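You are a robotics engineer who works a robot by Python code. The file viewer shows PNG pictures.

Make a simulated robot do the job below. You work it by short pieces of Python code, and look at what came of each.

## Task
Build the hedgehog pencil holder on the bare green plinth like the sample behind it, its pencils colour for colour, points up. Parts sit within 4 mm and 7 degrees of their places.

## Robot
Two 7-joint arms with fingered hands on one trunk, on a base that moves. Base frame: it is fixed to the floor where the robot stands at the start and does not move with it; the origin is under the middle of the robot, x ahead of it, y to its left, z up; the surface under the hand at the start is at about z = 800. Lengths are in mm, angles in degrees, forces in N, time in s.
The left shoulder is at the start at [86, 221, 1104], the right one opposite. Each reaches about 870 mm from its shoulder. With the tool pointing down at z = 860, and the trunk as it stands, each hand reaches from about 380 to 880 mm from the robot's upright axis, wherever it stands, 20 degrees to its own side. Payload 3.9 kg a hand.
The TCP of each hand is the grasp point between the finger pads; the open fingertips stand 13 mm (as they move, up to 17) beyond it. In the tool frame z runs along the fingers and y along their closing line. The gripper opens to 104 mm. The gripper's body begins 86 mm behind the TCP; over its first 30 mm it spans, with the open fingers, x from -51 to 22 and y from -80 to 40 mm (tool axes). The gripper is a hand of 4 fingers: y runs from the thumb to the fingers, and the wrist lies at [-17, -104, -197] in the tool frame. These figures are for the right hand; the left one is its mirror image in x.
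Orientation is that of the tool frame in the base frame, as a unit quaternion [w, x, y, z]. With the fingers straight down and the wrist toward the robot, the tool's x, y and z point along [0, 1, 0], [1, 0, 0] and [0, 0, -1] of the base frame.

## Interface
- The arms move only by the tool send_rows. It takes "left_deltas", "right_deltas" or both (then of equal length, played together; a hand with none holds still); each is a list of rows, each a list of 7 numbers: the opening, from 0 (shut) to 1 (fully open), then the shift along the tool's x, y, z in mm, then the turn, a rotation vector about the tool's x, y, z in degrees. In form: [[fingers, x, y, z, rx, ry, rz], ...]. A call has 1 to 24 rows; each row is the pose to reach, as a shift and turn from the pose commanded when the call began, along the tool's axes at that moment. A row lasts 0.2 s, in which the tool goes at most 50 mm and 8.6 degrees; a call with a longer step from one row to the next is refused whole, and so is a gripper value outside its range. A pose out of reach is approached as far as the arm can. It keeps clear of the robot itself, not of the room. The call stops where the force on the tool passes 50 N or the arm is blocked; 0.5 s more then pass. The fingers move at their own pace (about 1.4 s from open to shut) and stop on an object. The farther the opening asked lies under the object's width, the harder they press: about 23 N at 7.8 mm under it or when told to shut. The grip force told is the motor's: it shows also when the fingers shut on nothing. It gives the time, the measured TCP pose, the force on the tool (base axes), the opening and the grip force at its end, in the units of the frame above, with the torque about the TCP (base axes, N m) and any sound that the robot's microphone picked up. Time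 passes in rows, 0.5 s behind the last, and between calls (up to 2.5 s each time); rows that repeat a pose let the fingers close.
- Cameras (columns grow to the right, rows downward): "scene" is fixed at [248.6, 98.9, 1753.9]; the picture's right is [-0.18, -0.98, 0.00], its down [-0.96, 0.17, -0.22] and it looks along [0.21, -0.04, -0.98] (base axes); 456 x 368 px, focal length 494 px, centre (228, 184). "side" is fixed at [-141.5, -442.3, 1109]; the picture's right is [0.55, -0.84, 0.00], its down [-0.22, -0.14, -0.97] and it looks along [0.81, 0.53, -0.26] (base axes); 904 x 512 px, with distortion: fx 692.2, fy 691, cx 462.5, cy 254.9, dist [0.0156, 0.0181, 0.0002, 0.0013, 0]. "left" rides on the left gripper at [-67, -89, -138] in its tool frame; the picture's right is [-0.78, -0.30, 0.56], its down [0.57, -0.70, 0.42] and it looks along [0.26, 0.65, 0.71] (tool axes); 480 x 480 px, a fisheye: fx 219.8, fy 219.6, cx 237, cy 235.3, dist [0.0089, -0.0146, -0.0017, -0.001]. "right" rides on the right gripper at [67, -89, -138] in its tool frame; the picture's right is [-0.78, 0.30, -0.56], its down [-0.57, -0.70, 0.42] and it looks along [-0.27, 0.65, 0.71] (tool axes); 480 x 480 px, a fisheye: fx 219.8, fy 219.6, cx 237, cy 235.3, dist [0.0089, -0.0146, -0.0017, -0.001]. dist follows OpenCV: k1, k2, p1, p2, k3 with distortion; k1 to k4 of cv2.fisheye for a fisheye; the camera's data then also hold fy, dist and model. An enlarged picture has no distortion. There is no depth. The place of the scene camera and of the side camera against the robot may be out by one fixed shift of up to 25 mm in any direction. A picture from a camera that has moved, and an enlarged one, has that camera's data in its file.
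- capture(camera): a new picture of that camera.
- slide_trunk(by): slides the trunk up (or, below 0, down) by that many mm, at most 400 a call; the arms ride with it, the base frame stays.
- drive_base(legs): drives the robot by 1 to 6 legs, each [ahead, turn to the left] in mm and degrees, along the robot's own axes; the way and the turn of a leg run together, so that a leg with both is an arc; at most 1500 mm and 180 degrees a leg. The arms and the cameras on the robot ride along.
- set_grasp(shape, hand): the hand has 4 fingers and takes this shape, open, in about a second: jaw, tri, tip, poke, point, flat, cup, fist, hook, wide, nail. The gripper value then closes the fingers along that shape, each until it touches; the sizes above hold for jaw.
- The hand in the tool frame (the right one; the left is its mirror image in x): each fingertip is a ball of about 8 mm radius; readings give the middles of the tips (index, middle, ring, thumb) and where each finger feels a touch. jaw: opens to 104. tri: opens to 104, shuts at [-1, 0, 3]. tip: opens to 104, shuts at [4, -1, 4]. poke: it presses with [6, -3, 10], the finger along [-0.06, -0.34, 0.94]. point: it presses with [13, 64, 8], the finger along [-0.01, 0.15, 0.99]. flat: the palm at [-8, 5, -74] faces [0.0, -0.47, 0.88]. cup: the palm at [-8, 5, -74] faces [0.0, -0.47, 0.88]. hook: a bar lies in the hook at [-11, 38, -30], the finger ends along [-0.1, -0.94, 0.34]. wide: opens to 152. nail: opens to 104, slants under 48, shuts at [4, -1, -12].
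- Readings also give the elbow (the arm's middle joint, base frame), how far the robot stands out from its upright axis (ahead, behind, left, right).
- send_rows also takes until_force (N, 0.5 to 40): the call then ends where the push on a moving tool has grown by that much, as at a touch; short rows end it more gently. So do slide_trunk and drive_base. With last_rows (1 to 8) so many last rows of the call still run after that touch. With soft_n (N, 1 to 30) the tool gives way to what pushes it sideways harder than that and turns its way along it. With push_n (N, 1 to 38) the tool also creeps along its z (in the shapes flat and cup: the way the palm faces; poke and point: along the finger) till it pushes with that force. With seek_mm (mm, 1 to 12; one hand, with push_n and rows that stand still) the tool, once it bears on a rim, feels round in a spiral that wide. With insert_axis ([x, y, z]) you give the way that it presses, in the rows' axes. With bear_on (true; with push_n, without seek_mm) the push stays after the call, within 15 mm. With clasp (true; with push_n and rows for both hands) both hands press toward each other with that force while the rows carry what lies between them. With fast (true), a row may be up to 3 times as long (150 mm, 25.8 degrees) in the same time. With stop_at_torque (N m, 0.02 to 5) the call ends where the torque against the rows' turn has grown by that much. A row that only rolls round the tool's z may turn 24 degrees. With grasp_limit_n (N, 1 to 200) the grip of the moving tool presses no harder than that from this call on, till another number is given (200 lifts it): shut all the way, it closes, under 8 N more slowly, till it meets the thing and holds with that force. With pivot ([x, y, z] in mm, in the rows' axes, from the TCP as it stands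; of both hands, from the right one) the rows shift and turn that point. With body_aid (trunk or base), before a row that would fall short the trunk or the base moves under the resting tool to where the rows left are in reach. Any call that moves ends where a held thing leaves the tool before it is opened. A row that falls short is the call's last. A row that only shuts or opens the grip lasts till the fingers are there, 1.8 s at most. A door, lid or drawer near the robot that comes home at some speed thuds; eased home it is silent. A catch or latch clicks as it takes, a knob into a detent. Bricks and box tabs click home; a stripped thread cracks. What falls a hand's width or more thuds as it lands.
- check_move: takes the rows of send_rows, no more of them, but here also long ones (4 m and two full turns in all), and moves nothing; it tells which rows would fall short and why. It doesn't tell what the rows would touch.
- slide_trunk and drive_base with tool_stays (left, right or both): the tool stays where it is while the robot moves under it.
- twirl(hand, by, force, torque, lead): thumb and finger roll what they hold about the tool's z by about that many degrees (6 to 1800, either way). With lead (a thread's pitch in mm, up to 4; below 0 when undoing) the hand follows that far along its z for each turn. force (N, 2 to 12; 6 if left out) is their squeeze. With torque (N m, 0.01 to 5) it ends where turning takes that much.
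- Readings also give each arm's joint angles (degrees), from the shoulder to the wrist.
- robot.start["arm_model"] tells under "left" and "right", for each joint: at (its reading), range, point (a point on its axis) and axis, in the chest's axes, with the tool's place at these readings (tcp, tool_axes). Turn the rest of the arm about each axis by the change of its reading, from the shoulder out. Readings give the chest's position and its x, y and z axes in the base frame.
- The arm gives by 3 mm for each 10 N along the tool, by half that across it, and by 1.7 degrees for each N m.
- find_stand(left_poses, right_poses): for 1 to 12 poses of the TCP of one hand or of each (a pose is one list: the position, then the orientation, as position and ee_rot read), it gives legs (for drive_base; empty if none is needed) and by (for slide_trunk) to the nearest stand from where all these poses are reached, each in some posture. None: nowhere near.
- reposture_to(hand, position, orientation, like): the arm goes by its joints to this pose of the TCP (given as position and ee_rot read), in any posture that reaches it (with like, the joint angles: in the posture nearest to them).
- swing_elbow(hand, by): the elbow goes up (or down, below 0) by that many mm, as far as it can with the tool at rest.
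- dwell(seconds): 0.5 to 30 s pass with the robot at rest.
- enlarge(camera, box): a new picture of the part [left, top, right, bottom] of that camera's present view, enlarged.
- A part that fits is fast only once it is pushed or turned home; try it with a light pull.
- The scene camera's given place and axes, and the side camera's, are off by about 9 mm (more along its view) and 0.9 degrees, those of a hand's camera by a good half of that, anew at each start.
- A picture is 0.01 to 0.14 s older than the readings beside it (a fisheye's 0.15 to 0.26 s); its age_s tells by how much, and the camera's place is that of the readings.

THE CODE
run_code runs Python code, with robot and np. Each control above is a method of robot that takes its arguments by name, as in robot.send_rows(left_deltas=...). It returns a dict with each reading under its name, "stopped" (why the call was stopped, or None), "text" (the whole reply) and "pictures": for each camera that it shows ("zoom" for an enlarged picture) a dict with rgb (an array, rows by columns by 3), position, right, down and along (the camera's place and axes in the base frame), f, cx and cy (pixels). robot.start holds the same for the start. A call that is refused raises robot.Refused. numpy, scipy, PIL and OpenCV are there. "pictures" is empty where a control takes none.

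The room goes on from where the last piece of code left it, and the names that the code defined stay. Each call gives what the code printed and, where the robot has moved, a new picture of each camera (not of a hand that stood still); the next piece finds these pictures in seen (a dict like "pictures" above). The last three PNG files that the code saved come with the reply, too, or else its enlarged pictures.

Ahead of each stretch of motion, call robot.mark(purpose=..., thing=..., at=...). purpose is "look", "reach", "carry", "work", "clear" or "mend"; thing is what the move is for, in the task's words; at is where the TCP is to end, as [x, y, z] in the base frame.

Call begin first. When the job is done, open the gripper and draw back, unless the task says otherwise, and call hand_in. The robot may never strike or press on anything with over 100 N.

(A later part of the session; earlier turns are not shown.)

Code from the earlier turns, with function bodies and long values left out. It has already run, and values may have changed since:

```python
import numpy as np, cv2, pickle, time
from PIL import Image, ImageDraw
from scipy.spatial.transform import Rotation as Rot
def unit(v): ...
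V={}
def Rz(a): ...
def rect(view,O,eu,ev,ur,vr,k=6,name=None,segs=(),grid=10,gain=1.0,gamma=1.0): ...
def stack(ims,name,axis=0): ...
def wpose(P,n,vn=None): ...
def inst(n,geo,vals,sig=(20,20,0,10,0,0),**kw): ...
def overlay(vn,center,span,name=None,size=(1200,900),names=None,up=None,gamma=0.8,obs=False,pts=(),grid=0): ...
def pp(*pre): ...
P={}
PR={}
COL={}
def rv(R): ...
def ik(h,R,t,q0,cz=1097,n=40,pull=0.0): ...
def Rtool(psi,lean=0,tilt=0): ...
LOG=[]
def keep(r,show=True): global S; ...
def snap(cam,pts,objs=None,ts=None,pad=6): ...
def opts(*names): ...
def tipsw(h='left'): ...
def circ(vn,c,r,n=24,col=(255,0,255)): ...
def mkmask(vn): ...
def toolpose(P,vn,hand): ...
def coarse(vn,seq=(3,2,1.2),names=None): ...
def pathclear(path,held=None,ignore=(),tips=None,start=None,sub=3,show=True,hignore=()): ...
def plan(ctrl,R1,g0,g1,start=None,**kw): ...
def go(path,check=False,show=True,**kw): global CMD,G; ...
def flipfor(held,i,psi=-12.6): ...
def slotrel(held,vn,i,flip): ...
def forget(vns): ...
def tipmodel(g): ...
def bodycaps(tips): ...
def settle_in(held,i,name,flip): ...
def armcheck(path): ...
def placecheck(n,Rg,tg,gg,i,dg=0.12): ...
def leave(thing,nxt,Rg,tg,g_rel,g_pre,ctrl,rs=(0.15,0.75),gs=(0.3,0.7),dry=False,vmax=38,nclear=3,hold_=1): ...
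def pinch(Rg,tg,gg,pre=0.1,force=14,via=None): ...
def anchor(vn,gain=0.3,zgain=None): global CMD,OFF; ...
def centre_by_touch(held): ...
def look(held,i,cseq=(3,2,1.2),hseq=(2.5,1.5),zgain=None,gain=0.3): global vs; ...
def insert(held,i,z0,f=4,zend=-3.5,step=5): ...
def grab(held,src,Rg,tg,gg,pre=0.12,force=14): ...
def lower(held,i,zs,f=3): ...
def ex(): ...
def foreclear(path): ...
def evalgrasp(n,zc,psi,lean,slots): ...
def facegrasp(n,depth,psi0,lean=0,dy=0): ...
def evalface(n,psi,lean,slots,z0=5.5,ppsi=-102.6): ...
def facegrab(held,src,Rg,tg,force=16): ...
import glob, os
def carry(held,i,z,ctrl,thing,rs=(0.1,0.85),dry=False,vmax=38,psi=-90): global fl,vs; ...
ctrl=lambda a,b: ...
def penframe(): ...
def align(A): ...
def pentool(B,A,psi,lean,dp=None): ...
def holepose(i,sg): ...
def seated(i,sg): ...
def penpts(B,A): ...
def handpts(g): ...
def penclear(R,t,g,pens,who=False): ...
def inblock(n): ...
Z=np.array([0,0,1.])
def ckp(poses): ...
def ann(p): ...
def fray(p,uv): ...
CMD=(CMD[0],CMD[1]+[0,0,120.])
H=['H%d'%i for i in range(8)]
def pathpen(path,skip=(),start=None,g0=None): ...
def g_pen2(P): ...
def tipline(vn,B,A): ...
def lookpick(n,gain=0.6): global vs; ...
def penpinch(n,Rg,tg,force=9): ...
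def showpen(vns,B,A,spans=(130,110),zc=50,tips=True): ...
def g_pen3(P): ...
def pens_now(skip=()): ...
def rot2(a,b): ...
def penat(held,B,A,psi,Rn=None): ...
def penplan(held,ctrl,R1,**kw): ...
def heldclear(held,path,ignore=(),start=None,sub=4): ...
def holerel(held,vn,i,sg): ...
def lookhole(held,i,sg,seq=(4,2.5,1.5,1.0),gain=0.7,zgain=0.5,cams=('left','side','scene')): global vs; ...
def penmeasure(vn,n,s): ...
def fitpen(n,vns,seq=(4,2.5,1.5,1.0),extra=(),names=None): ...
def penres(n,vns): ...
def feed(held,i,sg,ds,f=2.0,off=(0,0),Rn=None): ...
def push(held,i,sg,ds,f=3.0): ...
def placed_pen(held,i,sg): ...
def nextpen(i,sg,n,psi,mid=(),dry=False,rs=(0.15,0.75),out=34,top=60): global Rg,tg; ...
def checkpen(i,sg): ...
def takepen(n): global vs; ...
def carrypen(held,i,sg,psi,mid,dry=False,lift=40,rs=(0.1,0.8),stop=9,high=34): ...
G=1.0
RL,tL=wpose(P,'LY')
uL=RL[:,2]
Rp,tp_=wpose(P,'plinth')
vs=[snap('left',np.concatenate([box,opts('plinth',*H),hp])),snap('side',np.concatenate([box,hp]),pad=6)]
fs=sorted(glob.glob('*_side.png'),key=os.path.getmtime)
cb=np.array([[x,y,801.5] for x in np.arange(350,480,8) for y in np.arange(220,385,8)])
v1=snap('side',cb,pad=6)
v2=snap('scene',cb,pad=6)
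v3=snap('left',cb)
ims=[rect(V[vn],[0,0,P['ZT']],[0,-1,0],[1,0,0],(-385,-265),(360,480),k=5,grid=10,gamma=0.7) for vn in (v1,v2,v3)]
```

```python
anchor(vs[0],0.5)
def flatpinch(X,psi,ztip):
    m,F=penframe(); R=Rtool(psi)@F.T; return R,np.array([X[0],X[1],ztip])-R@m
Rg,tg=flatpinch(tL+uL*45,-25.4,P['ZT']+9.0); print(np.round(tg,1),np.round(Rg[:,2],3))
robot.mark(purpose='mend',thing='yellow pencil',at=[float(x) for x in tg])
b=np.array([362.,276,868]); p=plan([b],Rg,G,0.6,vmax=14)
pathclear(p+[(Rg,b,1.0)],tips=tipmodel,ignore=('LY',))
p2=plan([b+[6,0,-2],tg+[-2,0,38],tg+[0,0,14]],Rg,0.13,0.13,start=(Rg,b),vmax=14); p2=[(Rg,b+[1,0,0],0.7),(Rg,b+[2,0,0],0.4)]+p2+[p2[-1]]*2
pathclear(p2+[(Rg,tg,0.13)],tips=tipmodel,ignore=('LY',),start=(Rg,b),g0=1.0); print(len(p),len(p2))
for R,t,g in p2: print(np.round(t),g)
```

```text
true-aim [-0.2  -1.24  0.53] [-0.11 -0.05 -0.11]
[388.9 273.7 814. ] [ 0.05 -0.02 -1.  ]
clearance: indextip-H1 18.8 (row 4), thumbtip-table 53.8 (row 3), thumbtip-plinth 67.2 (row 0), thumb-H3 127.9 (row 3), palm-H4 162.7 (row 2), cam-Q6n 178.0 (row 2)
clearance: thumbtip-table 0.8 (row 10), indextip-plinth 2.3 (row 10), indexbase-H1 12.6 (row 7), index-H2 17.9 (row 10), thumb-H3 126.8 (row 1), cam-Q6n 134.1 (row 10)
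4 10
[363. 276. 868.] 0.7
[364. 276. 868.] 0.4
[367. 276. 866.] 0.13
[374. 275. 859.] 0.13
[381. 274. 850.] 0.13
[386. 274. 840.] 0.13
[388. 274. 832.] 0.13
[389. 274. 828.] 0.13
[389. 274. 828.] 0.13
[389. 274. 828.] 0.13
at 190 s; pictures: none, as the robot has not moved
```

```python
r=go(p,check=True,show=False); print(r['stopped'])
r=robot.set_grasp(shape='tip',hand='left'); keep(r,False); G=1.0; print(S['t'],r['stopped'],S['left_position'],S['left_fingertips'])
e_=tg+[0,0,14]; fr=[0.05,0.15,0.3,0.47,0.65,0.82,0.94,1,1,1]; gs_=[0.86,0.72,0.58,0.44,0.3,0.16,0.13,0.13,0.13,0.13]
p2=[(Rg,b+(e_-b)*[f,f,f**1.6],g) for f,g in zip(fr,gs_)]
w=pathclear(p2,tips=tipmodel,ignore=('LY',)); assert w>8
r=go(p2,check=True)
src29='''
def looklying(gain=0.6,zgain=0.5,fit=True,seq=(3,2,1.2)):
    global vs,RL,tL,uL
    forget(vs); o=np.concatenate([opts('LY'),opts('LY')+[0,12,0],opts('LY')-[0,12,0],tipsw()[[0,3]]])
    vs=[snap('left',np.concatenate([o,opts('plinth',*H)])),snap('side',o,pad=16),snap('scene',o,pad=8)]
    for vn in vs: mkmask(vn)
    coarse(vs[0],(4,3,2,1.2),['plinth']+H); pp(V[vs[0]].key['left']); anchor(vs[0],gain,zgain)
    if fit:
        for k in('x','y','yaw'): PR['LY.'+k]=(P['LY.'+k],5)
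        fitpen('LY',vs,seq); penres('LY',vs)
    RL,tL=wpose(P,'LY'); uL=RL[:,2]; pp('LY'); print('plinth coords: end',np.round(Rp.T@(tL-tp_),1),'point',np.round(Rp.T@(tL+uL*89-tp_),1))
    R,t=toolpose(P,vs[0],'left'); T=np.array(S['left_fingertips'])@R.T+t; n_=np.cross(uL,Z)
    for j in(0,3): d=T[j]-tL; print('tip',j,'along %.1f across %.1f above axis %.1f'%(d@uL,d@n_,d[2]))
    ims=[]
    for vn,sp in zip(vs[:2],(130,90)):
        cr=overlay(vn,tL+uL*48+[0,0,6],sp,None,(850,620),up=None if vn==vs[1] else [1,0,0],gamma=0.6); cr.show('tmp',segs=circ(vn,T[0],7)+circ(vn,T[3],8),grid=0); ims.append(np.array(Image.open('tmp.png')))
    os.remove('tmp.png'); stack(ims,'a',1)
'''
exec(src29); open('lib29.py','w').write(src29); looklying()
```

```text
None
192.6 None [362.2, 276.4, 869.9] [[-11.8, 57.0, 3.1], [11.2, -2.5, -45.7], [30.2, -6.5, -53.0], [0.8, -58.7, 1.6]]
clearance: indextip-plinth 9.2 (row 7), indexbase-H1 12.6 (row 7), thumbtip-table 14.8 (row 7), index-H2 22.0 (row 7), thumb-H3 123.2 (row 2), cam-Q6n 139.4 (row 7)
t 196.3 rows 10  pos [388.8 275.6 828. ] read-aim [-0.1  1.9  0. ] [ 0.1 -0.1 -0.1] F [0.25, -0.17, 0.13] open 14.0 grip 0.1
   tips [[-6.8, 5.5, 2.1], [11.1, -3.0, -48.8], [30.4, -7.1, -54.9], [-1.9, -10.8, 0.8]] touch None q [  48   72 -120  104  -37  -41  141] chest z 1368.7 []
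Tl118 e0=0.10(0.05) e1=0.02(0.14) e2=-0.10(0.05) e3=0.69(0.11) e4=-0.80(0.05) e5=-0.20(0.20)
true-aim [ 0.57  1.13 -0.15] [ 0.15 -0.05 -0.22]
  left_181 -2:0.18(24) -1:0.02(25) 1:0.02(8) |  side_182 -2:0.02(38) -1:-0.13(38) 1:-0.25(7) 2:-0.19(1) |  scene_183 -2:-0.06(16) -1:-0.04(18) 1:0.12(8) |
LY x=368.66(0.26) y=229.17(0.20) z=804.88(0.29) yaw=-25.54(0.36) rx=-90.00(0.00)
plinth coords: end [ -4.3 -99.1 -12.1] point [-91.  -79.1 -12.1]
tip 0 along 45.9 across 6.9 above axis 21.2
tip 3 along 44.3 across -10.1 above axis 21.6
at 196 s; pictures: scene, left, side, a.png
```

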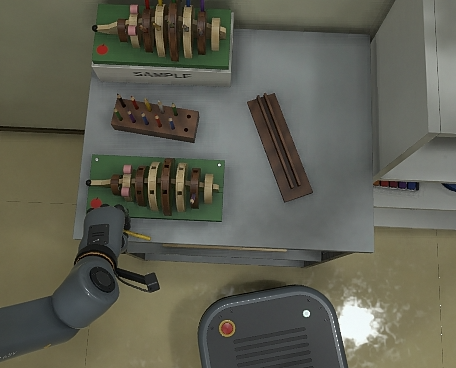

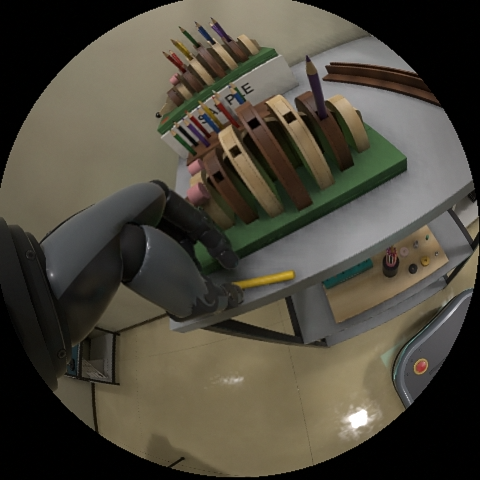

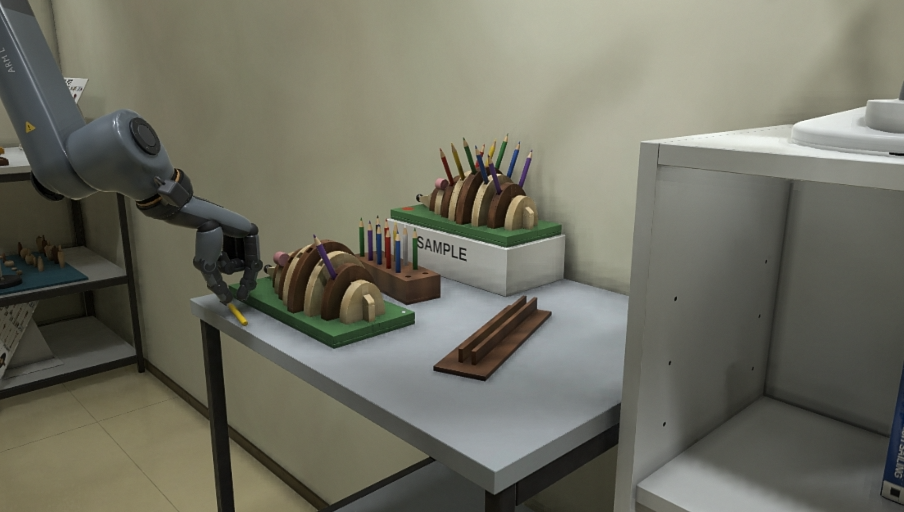

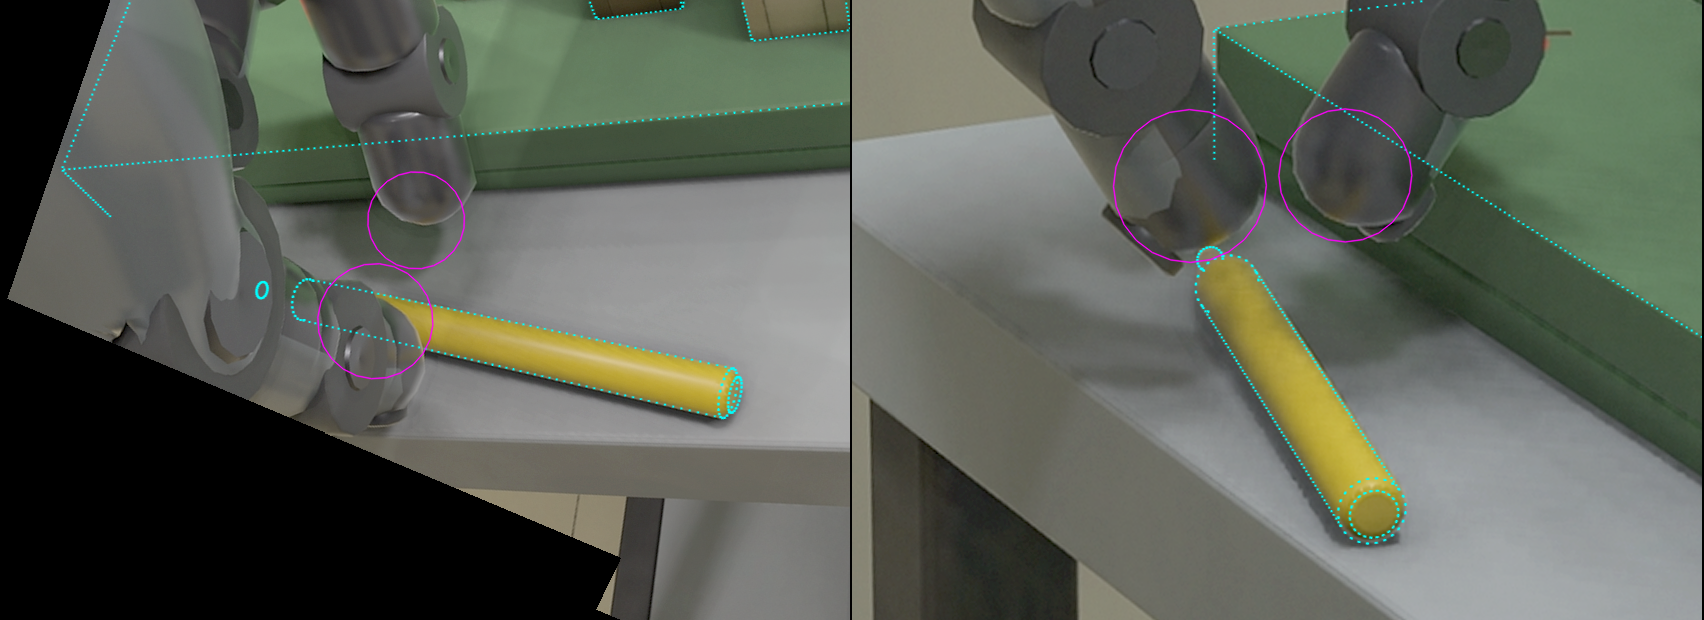

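```python
n_=np.cross(uL,Z); Rg,tg=flatpinch(tL+uL*45-n_*1.5,-25.4,P['ZT']+9.0)
r=go([(Rg,tg+[0,0,z],0.18) for z in(13,10,8,8)]); looklying(0.6,0.6,False)
```

```text
t 197.2 rows 4  pos [389.  275.5 822.5] read-aim [1.3 1.4 0.5] [ 0.1  0.  -0.1] F [-0.8, -0.5, 0.5] open 19.5 grip 0.0
   tips [[-7.5, 17.1, 3.1], [11.3, -2.8, -45.7], [29.5, -7.3, -53.7], [0.0, -17.5, 3.7]] touch None q [  47   72 -120  103  -37  -41  141] chest z 1368.7 []
Tl119 e0=0.03(0.05) e1=-0.05(0.15) e2=-0.10(0.05) e3=-1.60(0.12) e4=-1.37(0.05) e5=1.60(0.21)
true-aim [-0.26 -0.    2.15] [ 0.16 -0.05 -0.22]
LY x=368.66(0.26) y=229.17(0.20) z=804.88(0.29) yaw=-25.54(0.36) rx=-90.00(0.00)
plinth coords: end [ -4.3 -99.1 -12.1] point [-91.  -79.1 -12.1]
tip 0 along 48.1 across 16.3 above axis 17.1
tip 3 along 42.1 across -18.5 above axis 14.7
at 197 s; pictures: scene, left, side, a.png
```

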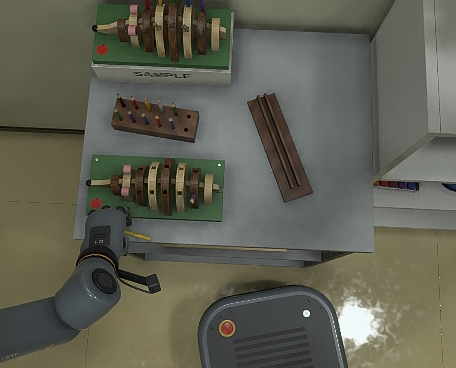

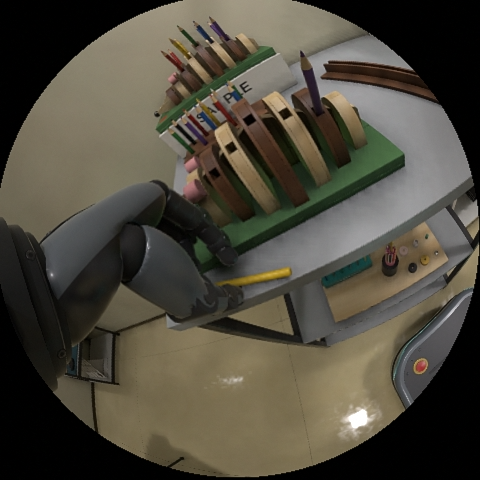

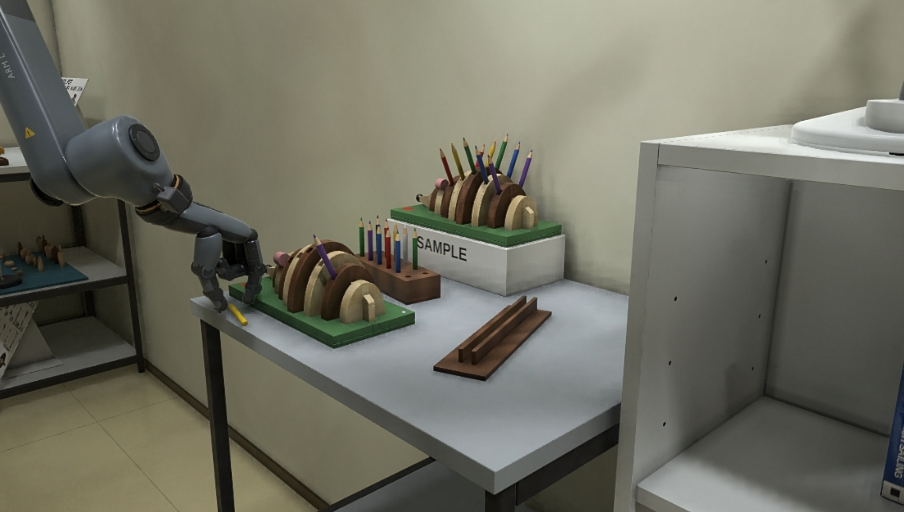

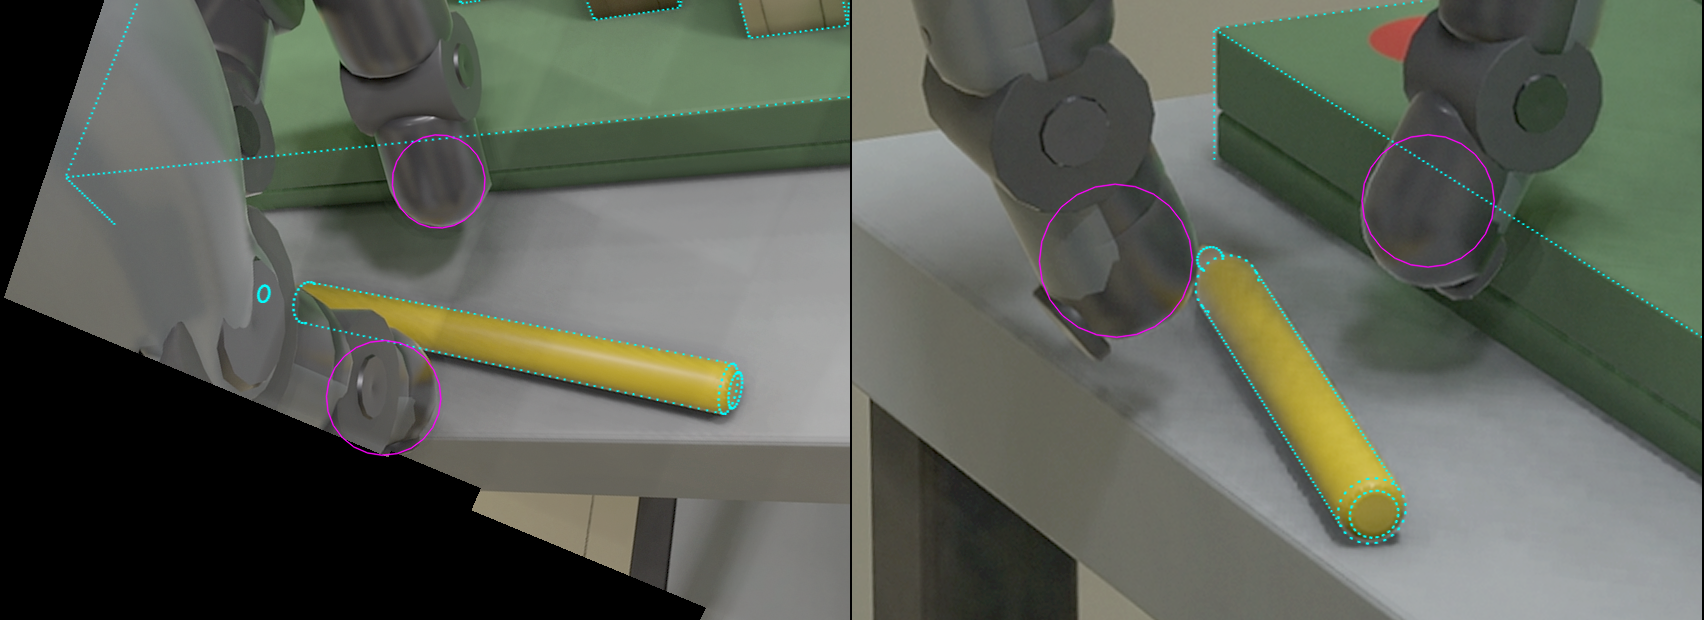

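```python
CMD=(CMD[0],CMD[1]-[0,0,1.0])
Rg=Rtool(-4.5); X=tL+uL*45-n_*0.5; tg=np.array([X[0],X[1],814.3])-Rg@np.array([-3.65,-0.75,0]); print(np.round(tg,1))
r=go([(Rg,tg+[0,0,5],0.13),(Rg,tg+[0,0,2],0.12),(Rg,tg,0.12),(Rg,tg,0.12),(Rg,tg,0.0)],grasp_limit_n=3); looklying(0.5,0.5)
```

```text
[388.6 273.6 814.3]
t 199.6 rows 5  pos [388.9 272.9 815.8] read-aim [ 0.3 -0.7  1.5] [-0.1 -0.2  0. ] F [0.12, -0.15, 0.81] open 0.0 grip 3.1
   tips [[-7.0, 4.9, 3.5], [11.8, -2.4, -50.6], [29.9, -6.8, -57.5], [0.7, -4.8, 2.7]] touch None q [  48   70 -121  102  -34  -39  138] chest z 1368.7 []
Tl120 e0=-0.13(0.05) e1=-0.12(0.15) e2=0.02(0.05) e3=-0.72(0.14) e4=0.19(0.05) e5=-1.24(0.21)
true-aim [-0.47 -0.48  0.26] [-0.22 -0.36  0.06]
  left_187 -2:0.12(21) -1:0.01(18) 1:0.03(8) |  side_188 -2:-0.01(23) -1:-0.08(20) 1:0.05(7) |  scene_189 -2:-0.26(13) -1:-0.15(15) 1:-0.31(8) |
LY x=369.20(0.29) y=228.77(0.21) z=805.09(0.29) yaw=-25.57(0.69) rx=-90.00(0.00)
plinth coords: end [ -4.  -98.5 -11.9] point [-90.7 -78.5 -11.9]
tip 0 along 43.4 across 5.1 above axis 6.0
tip 3 along 47.1 across -6.7 above axis 6.7
at 200 s; pictures: scene, left, side, a.png
```

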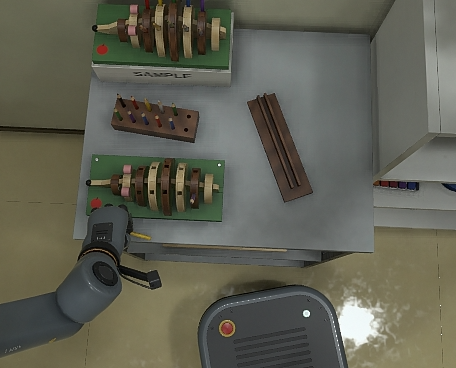

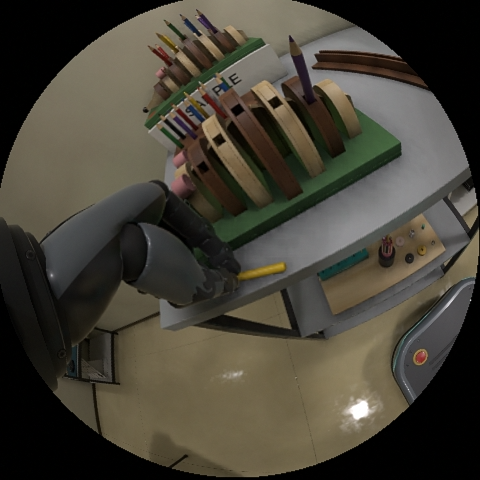

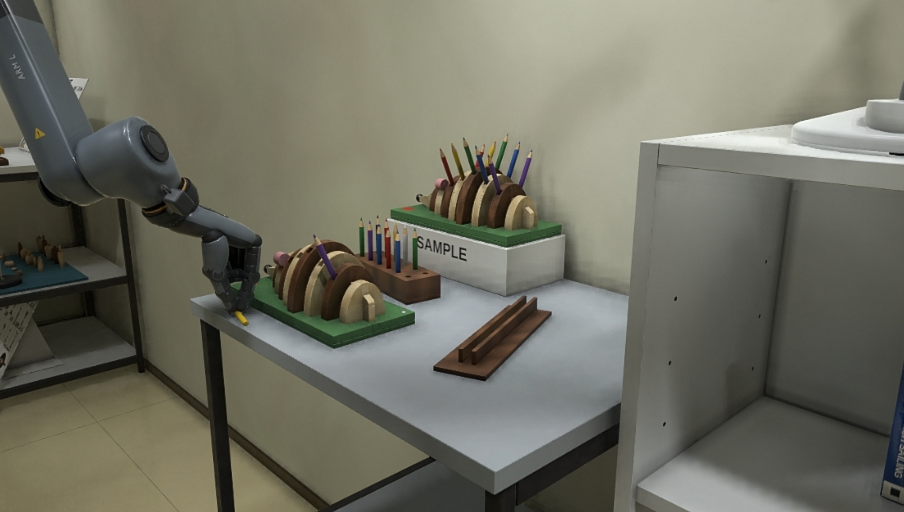

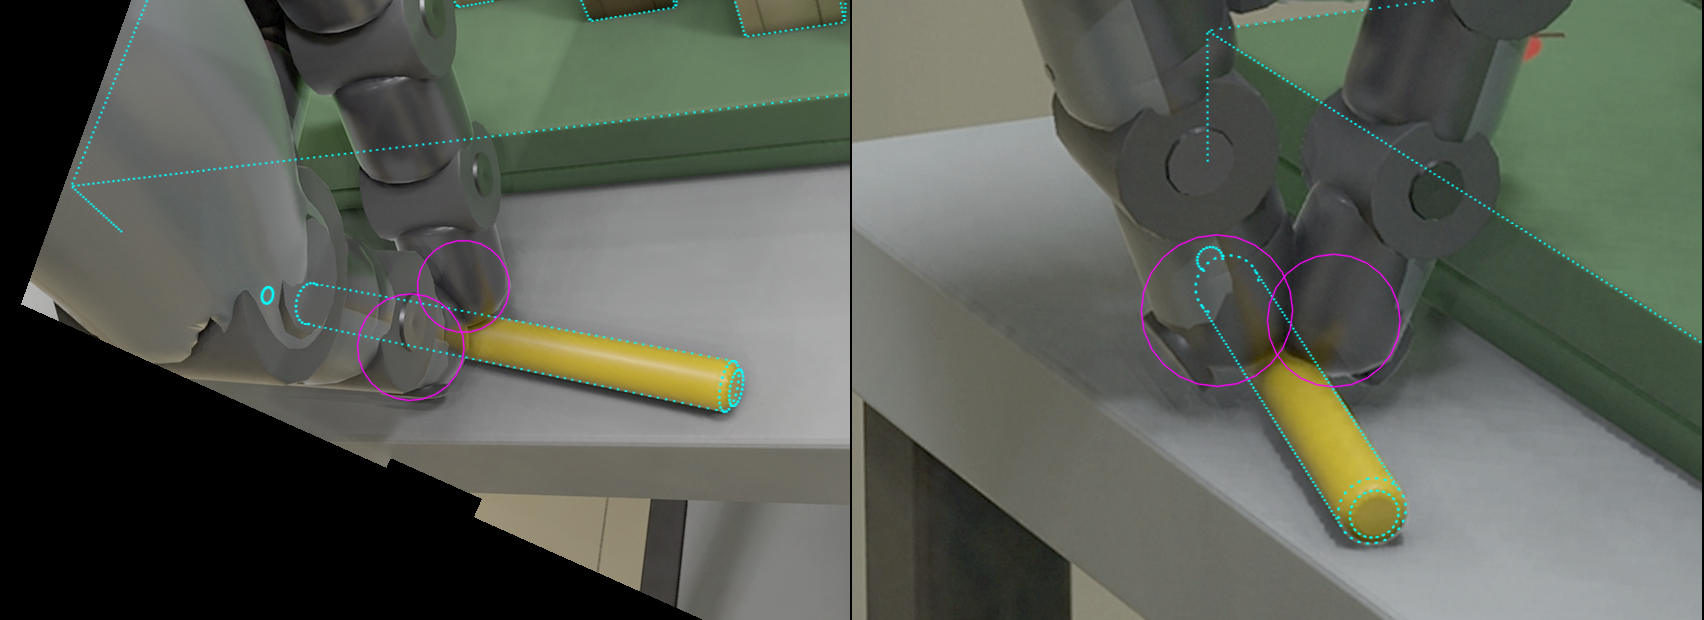

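```python
def onstrip(px,py,psi,z):
    R=Rtool(psi); X=tp_+Rp@np.array([px,py,0.]); return R,np.array([X[0],X[1],z])-R@np.array([-3.65,-0.75,0])
m0_=Rp.T@(CMD[1]+CMD[0]@np.array([-3.65,-0.75,0])-tp_); print(np.round(m0_,1)); zc=CMD[1][2]
robot.mark(purpose='mend',thing='yellow pencil',at=[float(x) for x in onstrip(-133,-85,8,zc)[1]])
pa=[CMD+(0,)]*2+[onstrip(m0_[0]-25*f,m0_[1]+2.5*f,-4.5+7*f,zc)+(0,) for f in(0.1,0.35,0.65,0.9,1,1)]
r=go(pa,push_n=2.5); print([l for l in r['text'].split('\n') if 'push' in l or 'crept' in l])
R,t=onstrip(m0_[0]-25,m0_[1]+2.5,2.5,zc); u0=Rz(6)@uL; e0=t+R@[-3.65,-0.75,0]-u0*45; P['LY.x'],P['LY.y'],P['LY.yaw']=e0[0],e0[1],P['LY.yaw']+6
looklying(0.5,1.0,seq=(6,4,3,2,1.2))
```

```text
[-48.  -89.7  -2.6]
t 201.4 rows 8  pos [395.7 296.9 816.2] read-aim [-0.1 -0.4  1.8] [-0.2  0.1 -0.1] F [0.0, 0.0, 3.2] open 0.0 grip 2.5
   tips [[-7.0, 3.6, 4.0], [10.7, -2.9, -51.4], [30.3, -6.3, -60.1], [1.3, -4.0, 3.2]] touch None q [  47   72 -119  102  -29  -40  139] chest z 1368.7 []
[]
Tl122 e0=0.12(0.04) e1=0.04(0.11) e2=-0.07(0.04) e3=-0.92(0.11) e4=-1.70(0.04) e5=-1.44(0.18)
true-aim [-1.06 -2.09  0.33] [-0.12  0.11 -0.14]
  left_190 -2:-0.01(22) -1:-0.15(19) 1:-0.21(7) |  side_191 -2:0.13(24) -1:0.14(21) 1:0.06(7) |  scene_192 -2:0.01(13) -1:0.09(15) 1:0.70(7) |
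LY x=374.32(0.29) y=250.86(0.25) z=805.05(0.31) yaw=-26.66(0.64) rx=-90.00(0.00)
plinth coords: end [-26.7 -98.3 -12. ] point [-113.   -76.6  -12. ]
tip 0 along 44.4 across 4.9 above axis 5.7
tip 3 along 48.0 across -5.7 above axis 6.5
at 201 s; pictures: scene, left, side, a.png
```

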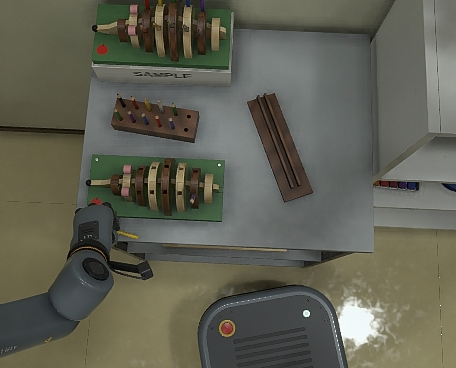

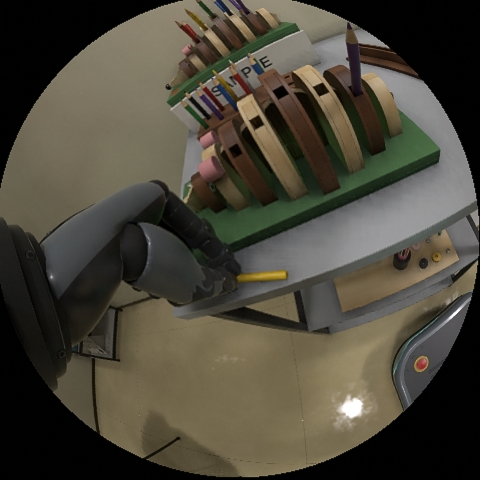

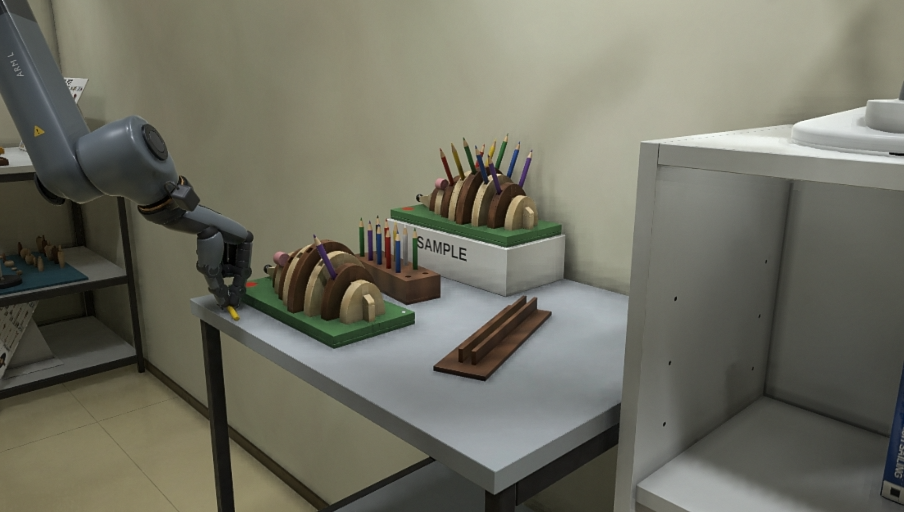

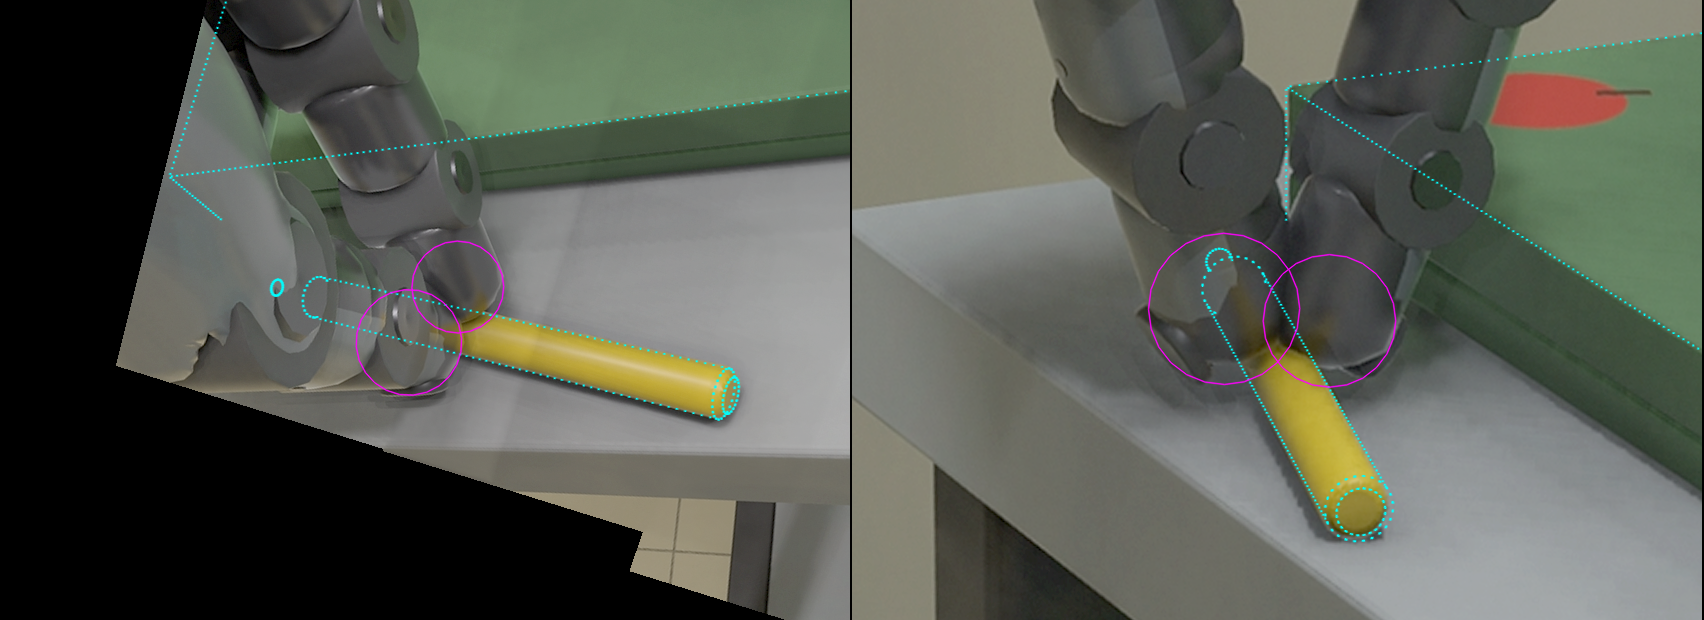

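```python
m1=Rp.T@(CMD[1]+CMD[0]@np.array([-3.65,-0.75,0])-tp_); print(np.round(m1,1)); zc=CMD[1][2]; dx=-66.; dy=-85.3-m1[1]
pa=[onstrip(m1[0]+dx*f,m1[1]+dy*f,2.5+4*f,zc)+(0,) for f in(0.05,0.17,0.33,0.5,0.67,0.82,0.93,1,1,1)]
r=go(pa,push_n=2.5)
d=Rp@np.array([dx+0.5,dy,0]); P['LY.x']+=d[0]; P['LY.y']+=d[1]
looklying(0.5,1.0,seq=(6,4,3,2,1.2))
```

```text
[-71.8 -87.5  -2.2]
t 203.6 rows 10  pos [411.5 361.  814.6] read-aim [ 0.   0.8 -0.2] [0.  0.  0.1] F [-0.25, -0.35, 1.74] open 0.0 grip 2.9
   tips [[-7.0, 3.6, 4.0], [10.7, -2.9, -51.4], [30.3, -6.3, -60.1], [1.3, -4.0, 3.2]] touch None q [  44   76 -115   96  -33  -32  144] chest z 1368.7 []
Tl124 e0=0.03(0.05) e1=0.06(0.08) e2=0.01(0.04) e3=-0.36(0.12) e4=0.03(0.05) e5=0.11(0.17)
true-aim [-0.35  0.8  -0.05] [0.03 0.06 0.15]
  left_193 -2:0.14(22) -1:0.01(21) 1:-0.18(7) 2:0.55(1) |  side_194 -2:0.01(23) -1:-0.07(23) 1:-0.03(7) |  scene_195 -2:-0.16(17) -1:-0.04(20) 1:0.56(6) |
LY x=386.86(0.29) y=314.30(0.27) z=804.86(0.31) yaw=-29.87(0.59) rx=-90.00(0.00)
plinth coords: end [-91.4 -99.9 -12.1] point [-176.3  -73.4  -12.1]
tip 0 along 49.1 across 4.8 above axis 5.8
tip 3 along 51.3 across -6.2 above axis 6.7
at 204 s; pictures: scene, left, side, a.png
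```

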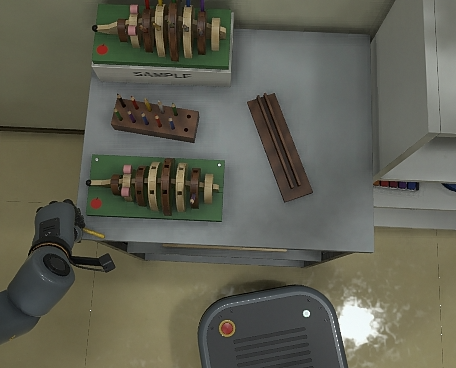

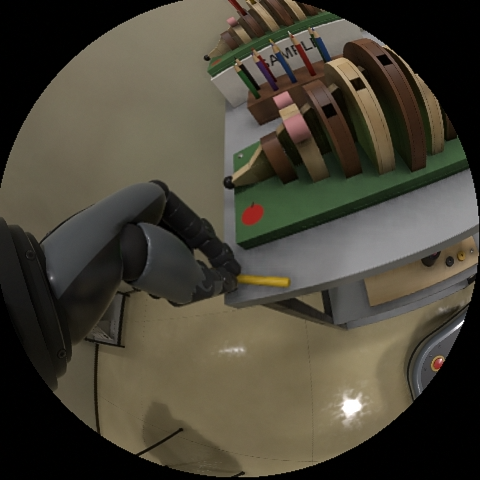

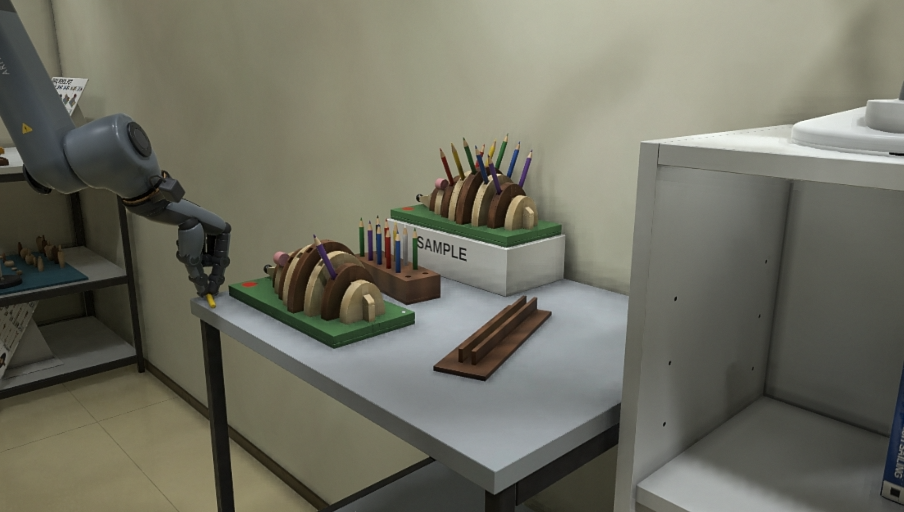

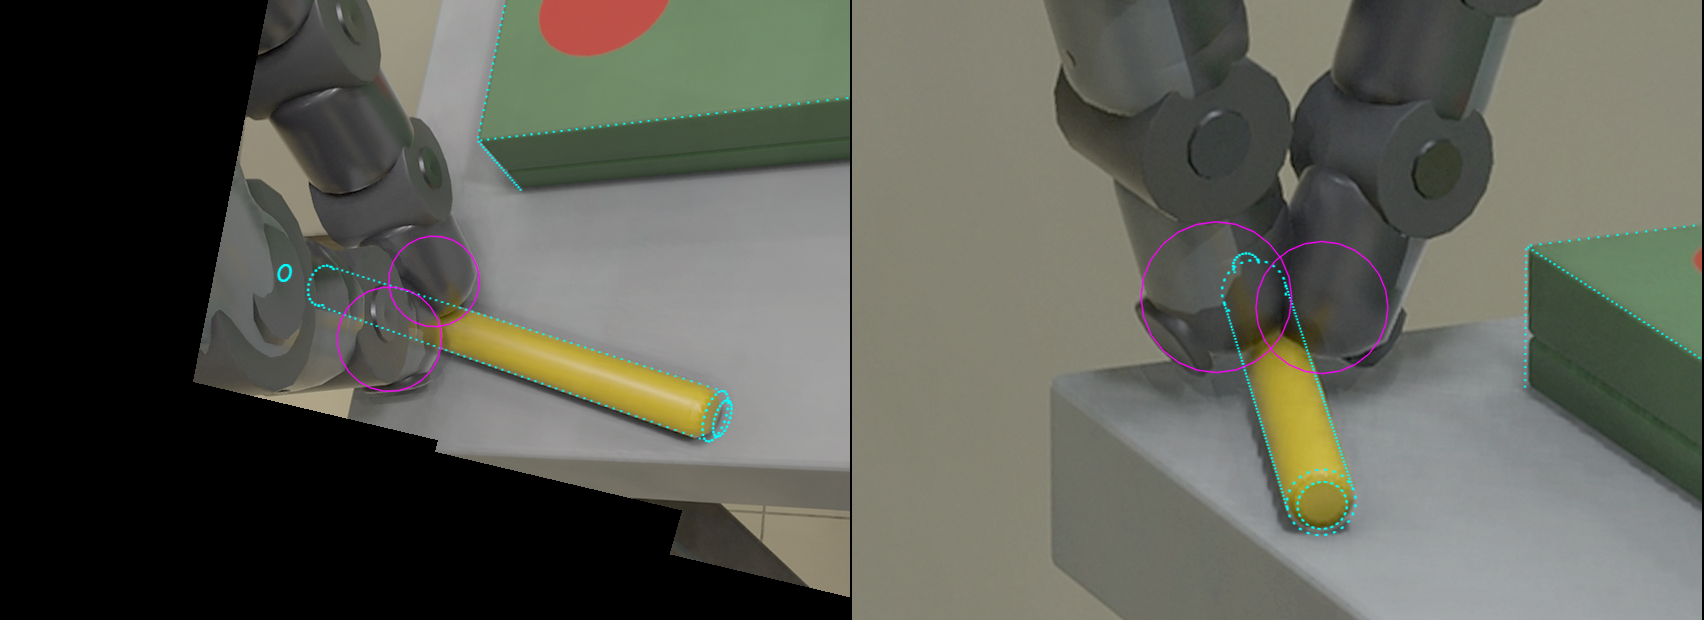

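```python
a=CMD[1]; r=go([(CMD[0],a+[0,0,z],0) for z in(3,10,19,22)],show=False); print(r['stopped'])
r=robot.set_grasp(shape='nail',hand='left'); keep(r,False); G=1.0; print(S['t'],r['stopped'],S['left_position'],S['left_fingertips'])
Rg=Rtool(-12.5); X=tL+uL*60.5; print(np.round(Rp.T@(X-tp_),1)); tg=np.array([X[0],X[1],795.5])-Rg@np.array([-4,-1,0.])
robot.mark(purpose='mend',thing='yellow pencil',at=[float(x) for x in tg])
R0,b=CMD; w=rv(R0.T@Rg); gs_=[0.86,0.72,0.58,0.45,0.34,0.26,0.2,0.17,0.17,0.17,0.17,0.17]; fr=[0.05,0.15,0.3,0.5,0.7,0.87,0.97,1,1,1,1,1]; zz=[837,837,836,835,832,828,822,815,809,805.5,805,805]
p2=[(R0@Rot.from_rotvec(w*f).as_matrix(),np.r_[(b+(tg-b)*f)[:2],z],g) for f,z,g in zip(fr,zz,gs_)]
r=go(p2,check=True); looklying(0.6,0.4)
```

```text
None
205.6 None [413.8, 362.0, 835.9] [[-12.1, 54.0, 4.3], [10.6, -2.9, -45.3], [29.6, -7.1, -55.0], [-1.2, -57.0, 3.6]]
[-149.1  -81.8  -12.1]
t 208.7 rows 12  pos [419.8 370.  804.7] read-aim [ 1.  -0.5 -0.3] [-0.1 -0.1 -0. ] F [-0.4, 0.6, 0.9] open 17.6 grip 0.1
   tips [[-9.2, 16.2, -12.2], [10.6, -2.9, -45.3], [29.6, -7.1, -55.0], [-1.2, -18.0, -12.9]] touch None q [ 33  76 -96  83 -79 -11 168] chest z 1368.7 []
Tl126 e0=-0.02(0.04) e1=-0.11(0.07) e2=-0.01(0.04) e3=-1.44(0.13) e4=1.05(0.05) e5=-1.36(0.16)
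true-aim [-0.47  0.6  -1.66] [-0.11 -0.18 -0.02]
  left_196 -2:0.04(29) -1:-0.07(38) 1:0.10(7) 2:-0.54(3) |  side_197 -2:0.05(38) -1:-0.03(38) 1:-0.19(7) 2:0.00(7) 3:-0.05(7) |  scene_198 -2:-0.01(27) -1:0.08(29) 1:0.17(7) |
LY x=387.59(0.24) y=315.69(0.20) z=804.50(0.21) yaw=-30.05(0.28) rx=-90.00(0.00)
plinth coords: end [-92.9 -99.4 -12.5] point [-177.7  -72.7  -12.5]
tip 0 along 59.4 across 17.1 above axis 11.1
tip 3 along 56.8 across -17.9 above axis 11.7
at 209 s; pictures: scene, left, side, a.png
```

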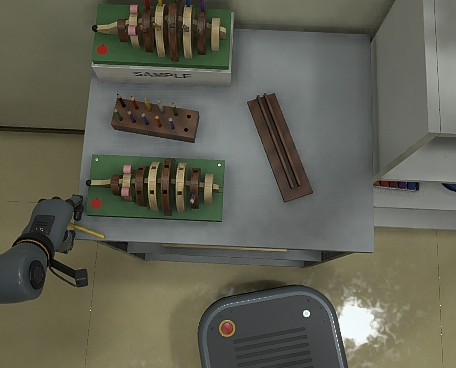

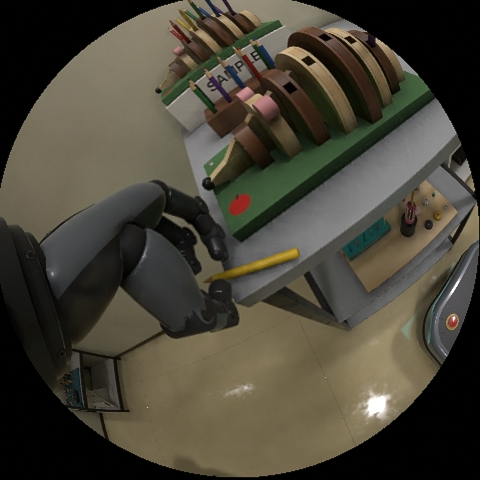

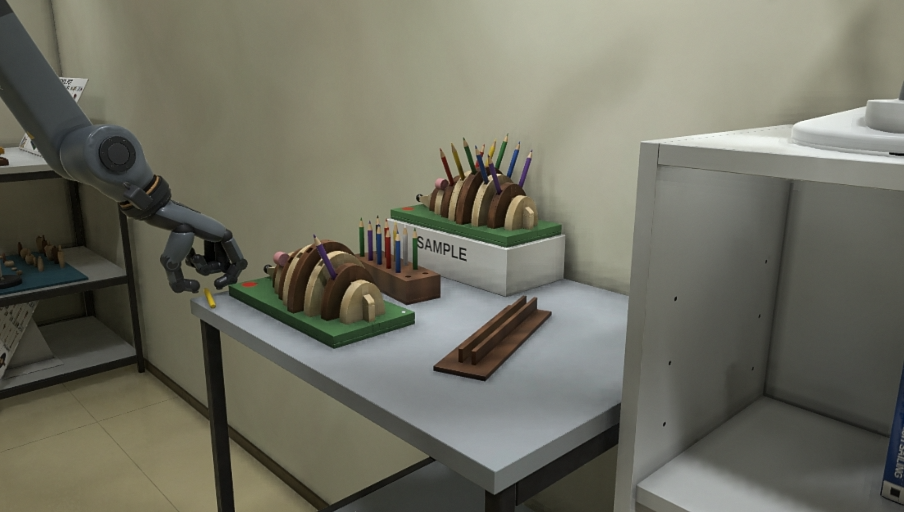

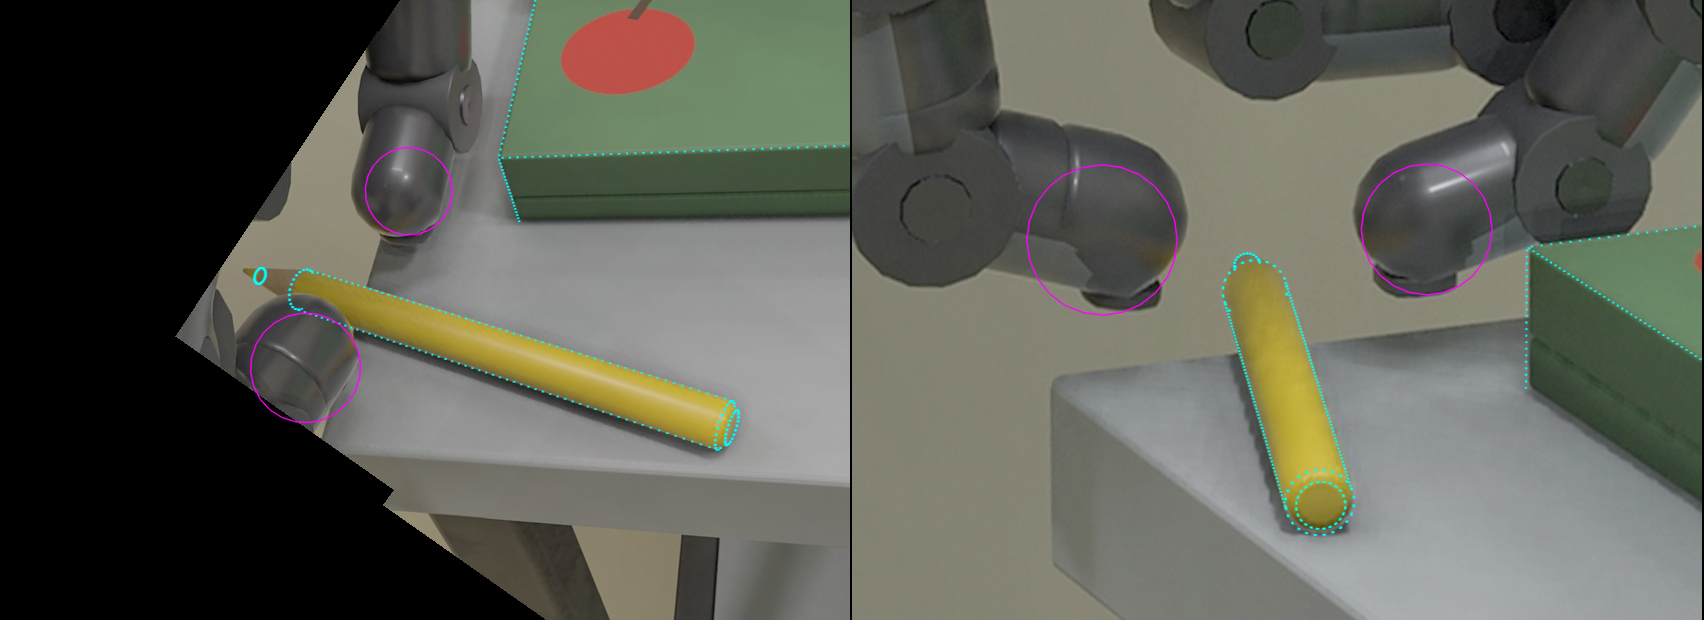

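```python
X=tL+uL*59.5; tg=np.array([X[0],X[1],795.5])-Rg@np.array([-4,-1,0.])
# in-hand pose as it should come out
inst('hLY',g_pen3,[0]*6,sig=(4,4,3,8,8,8),parent='left'); COL['LY']='yellow'
i,sg=3,1; C,A=holepose(i,sg); uh=Rg.T@uL; Bh=Rg.T@(tL-tg); print(np.round(uh,2),np.round(Bh,1))
def flatat(B,A,phi,uh,Bh):
    """tool pose with the pencil's end at B, axis A; phi: roll about A, 0 = hand from the robot's side"""
    sx=wpose(P,'SP')[0][:,0]; y=unit(sx-A*(sx@A)); Rn=Rot.from_rotvec(A*np.radians(phi)).as_matrix()@np.array([A,y,np.cross(A,y)]).T
    R=rot2(Rn@uh,A)@Rn; return R,B-R@Bh
for hole in((3,1),(3,-1)):
  C,A=holepose(*hole)
  for phi in(30,15,0,-20,-45,-70,-90):
    R1,t1=flatat(C+A*10,A,phi,uh,Bh); R2,t2=flatat(C-A*20,A,phi,uh,Bh)
    poses=[(Rg,tg),(Rg,tg+[0,0,60])]+[(Rot.from_rotvec(rv(R1@Rg.T)*f).as_matrix()@Rg,tg+[0,0,60]+(t1+A*40-tg-[0,0,60])*[f,f,f**0.5]) for f in(0.25,0.5,0.75,1)]+[(R1,t1),(R2,t2)]
    q,e,pts=ik('left',R2,t2,[40,70,-100,100,-30,-30,100],1368,n=100,pull=0.02)
    print(hole,phi,'turn %.0f'%np.degrees(np.linalg.norm(rv(R1@Rg.T))),np.round(t2),np.round(R1[:,2],2),'ik %.0f'%e,np.round(q).astype(int),ckp(poses).strip()[:150])
```

```text
[ 0.95  0.3  -0.  ] [-60.7 -18.9  -9. ]
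(3, 1) 30 turn 85 [511. 195. 917.] [ 0.88  0.32 -0.35] ik 0 [ 35  61 -97  94 -72 -54  73] every row is in reach
(3, 1) 15 turn 89 [512. 193. 917.] [ 0.92  0.06 -0.39] ik 0 [ 37  65 -94  89 -98 -44 100] every row is in reach
(3, 1) 0 turn 95 [511. 191. 916.] [ 0.89 -0.2  -0.41] ik 0 [  44   65 -100   82 -120  -48  128] every row is in reach
(3, 1) -20 turn 105 [510. 188. 917.] [ 0.76 -0.52 -0.38] ik 0 [  53   56 -110   64 -134  -68  150] every row is in reach
(3, 1) -45 turn 120 [508. 185. 917.] [ 0.48 -0.83 -0.29] ik 8 [  49   31 -114   17 -141 -105  171] every row is in reach
(3, 1) -70 turn 137 [505. 183. 919.] [ 0.1  -0.99 -0.14] ik 484 [  45   28  -49    3 -163 -114  171] left hand would fall short: row 6, 7, 8 (row 6: joint 6 at its end (1 is at the shoulder); short by 37.0 mm and 22.0 degrees; the last pose is in reac
(3, 1) -90 turn 151 [502. 183. 920.] [-0.22 -0.98  0.  ] ik 1071 [   6   40    9   18 -163 -109  170] left hand would fall short: row 5, 6, 7, 8 (row 5: joint 6 at its end (1 is at the shoulder); short by 14.0 mm and 8.0 degrees; the last pose is in re
(3, -1) 30 turn 113 [432. 213. 923.] [0.88 0.32 0.35] ik 0 [  17   36  -86   51 -109 -102   92] every row is in reach
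(3, -1) 15 turn 120 [432. 210. 923.] [0.92 0.06 0.39] ik 0 [  20   40  -89   48 -119 -101   98] every row is in reach
(3, -1) 0 turn 128 [432. 208. 924.] [ 0.89 -0.2   0.41] ik 0 [  25   42  -93   44 -128 -102  104] every row is in reach
(3, -1) -20 turn 139 [431. 205. 923.] [ 0.76 -0.52  0.38] ik 0 [  33   41 -100   37 -139 -106  110] every row is in reach
(3, -1) -45 turn 155 [428. 202. 923.] [ 0.48 -0.83  0.29] ik 17 [  41   33 -105   20 -154 -114  118] every row is in reach
(3, -1) -70 turn 171 [425. 201. 921.] [ 0.1  -0.98  0.14] ik 155 [  48   31 -102   18 -163 -111  120] left hand would fall short: row 8 (row 8: joint 5, 6 at its end (1 is at the shoulder); short by 27.0 mm and 0.0 degrees; the last pose is in reach wi
(3, -1) -90 turn 175 [422. 201. 920.] [-0.22 -0.98 -0.  ] ik 326 [  52   22 -100    3 -163 -114  125] left hand would fall short: row 7, 8 (row 7: joint 5, 6 at its end (1 is at the shoulder); short by 18.0 mm and 0.0 degrees; the last pose is in reach
at 209 s; pictures: scene, side
```

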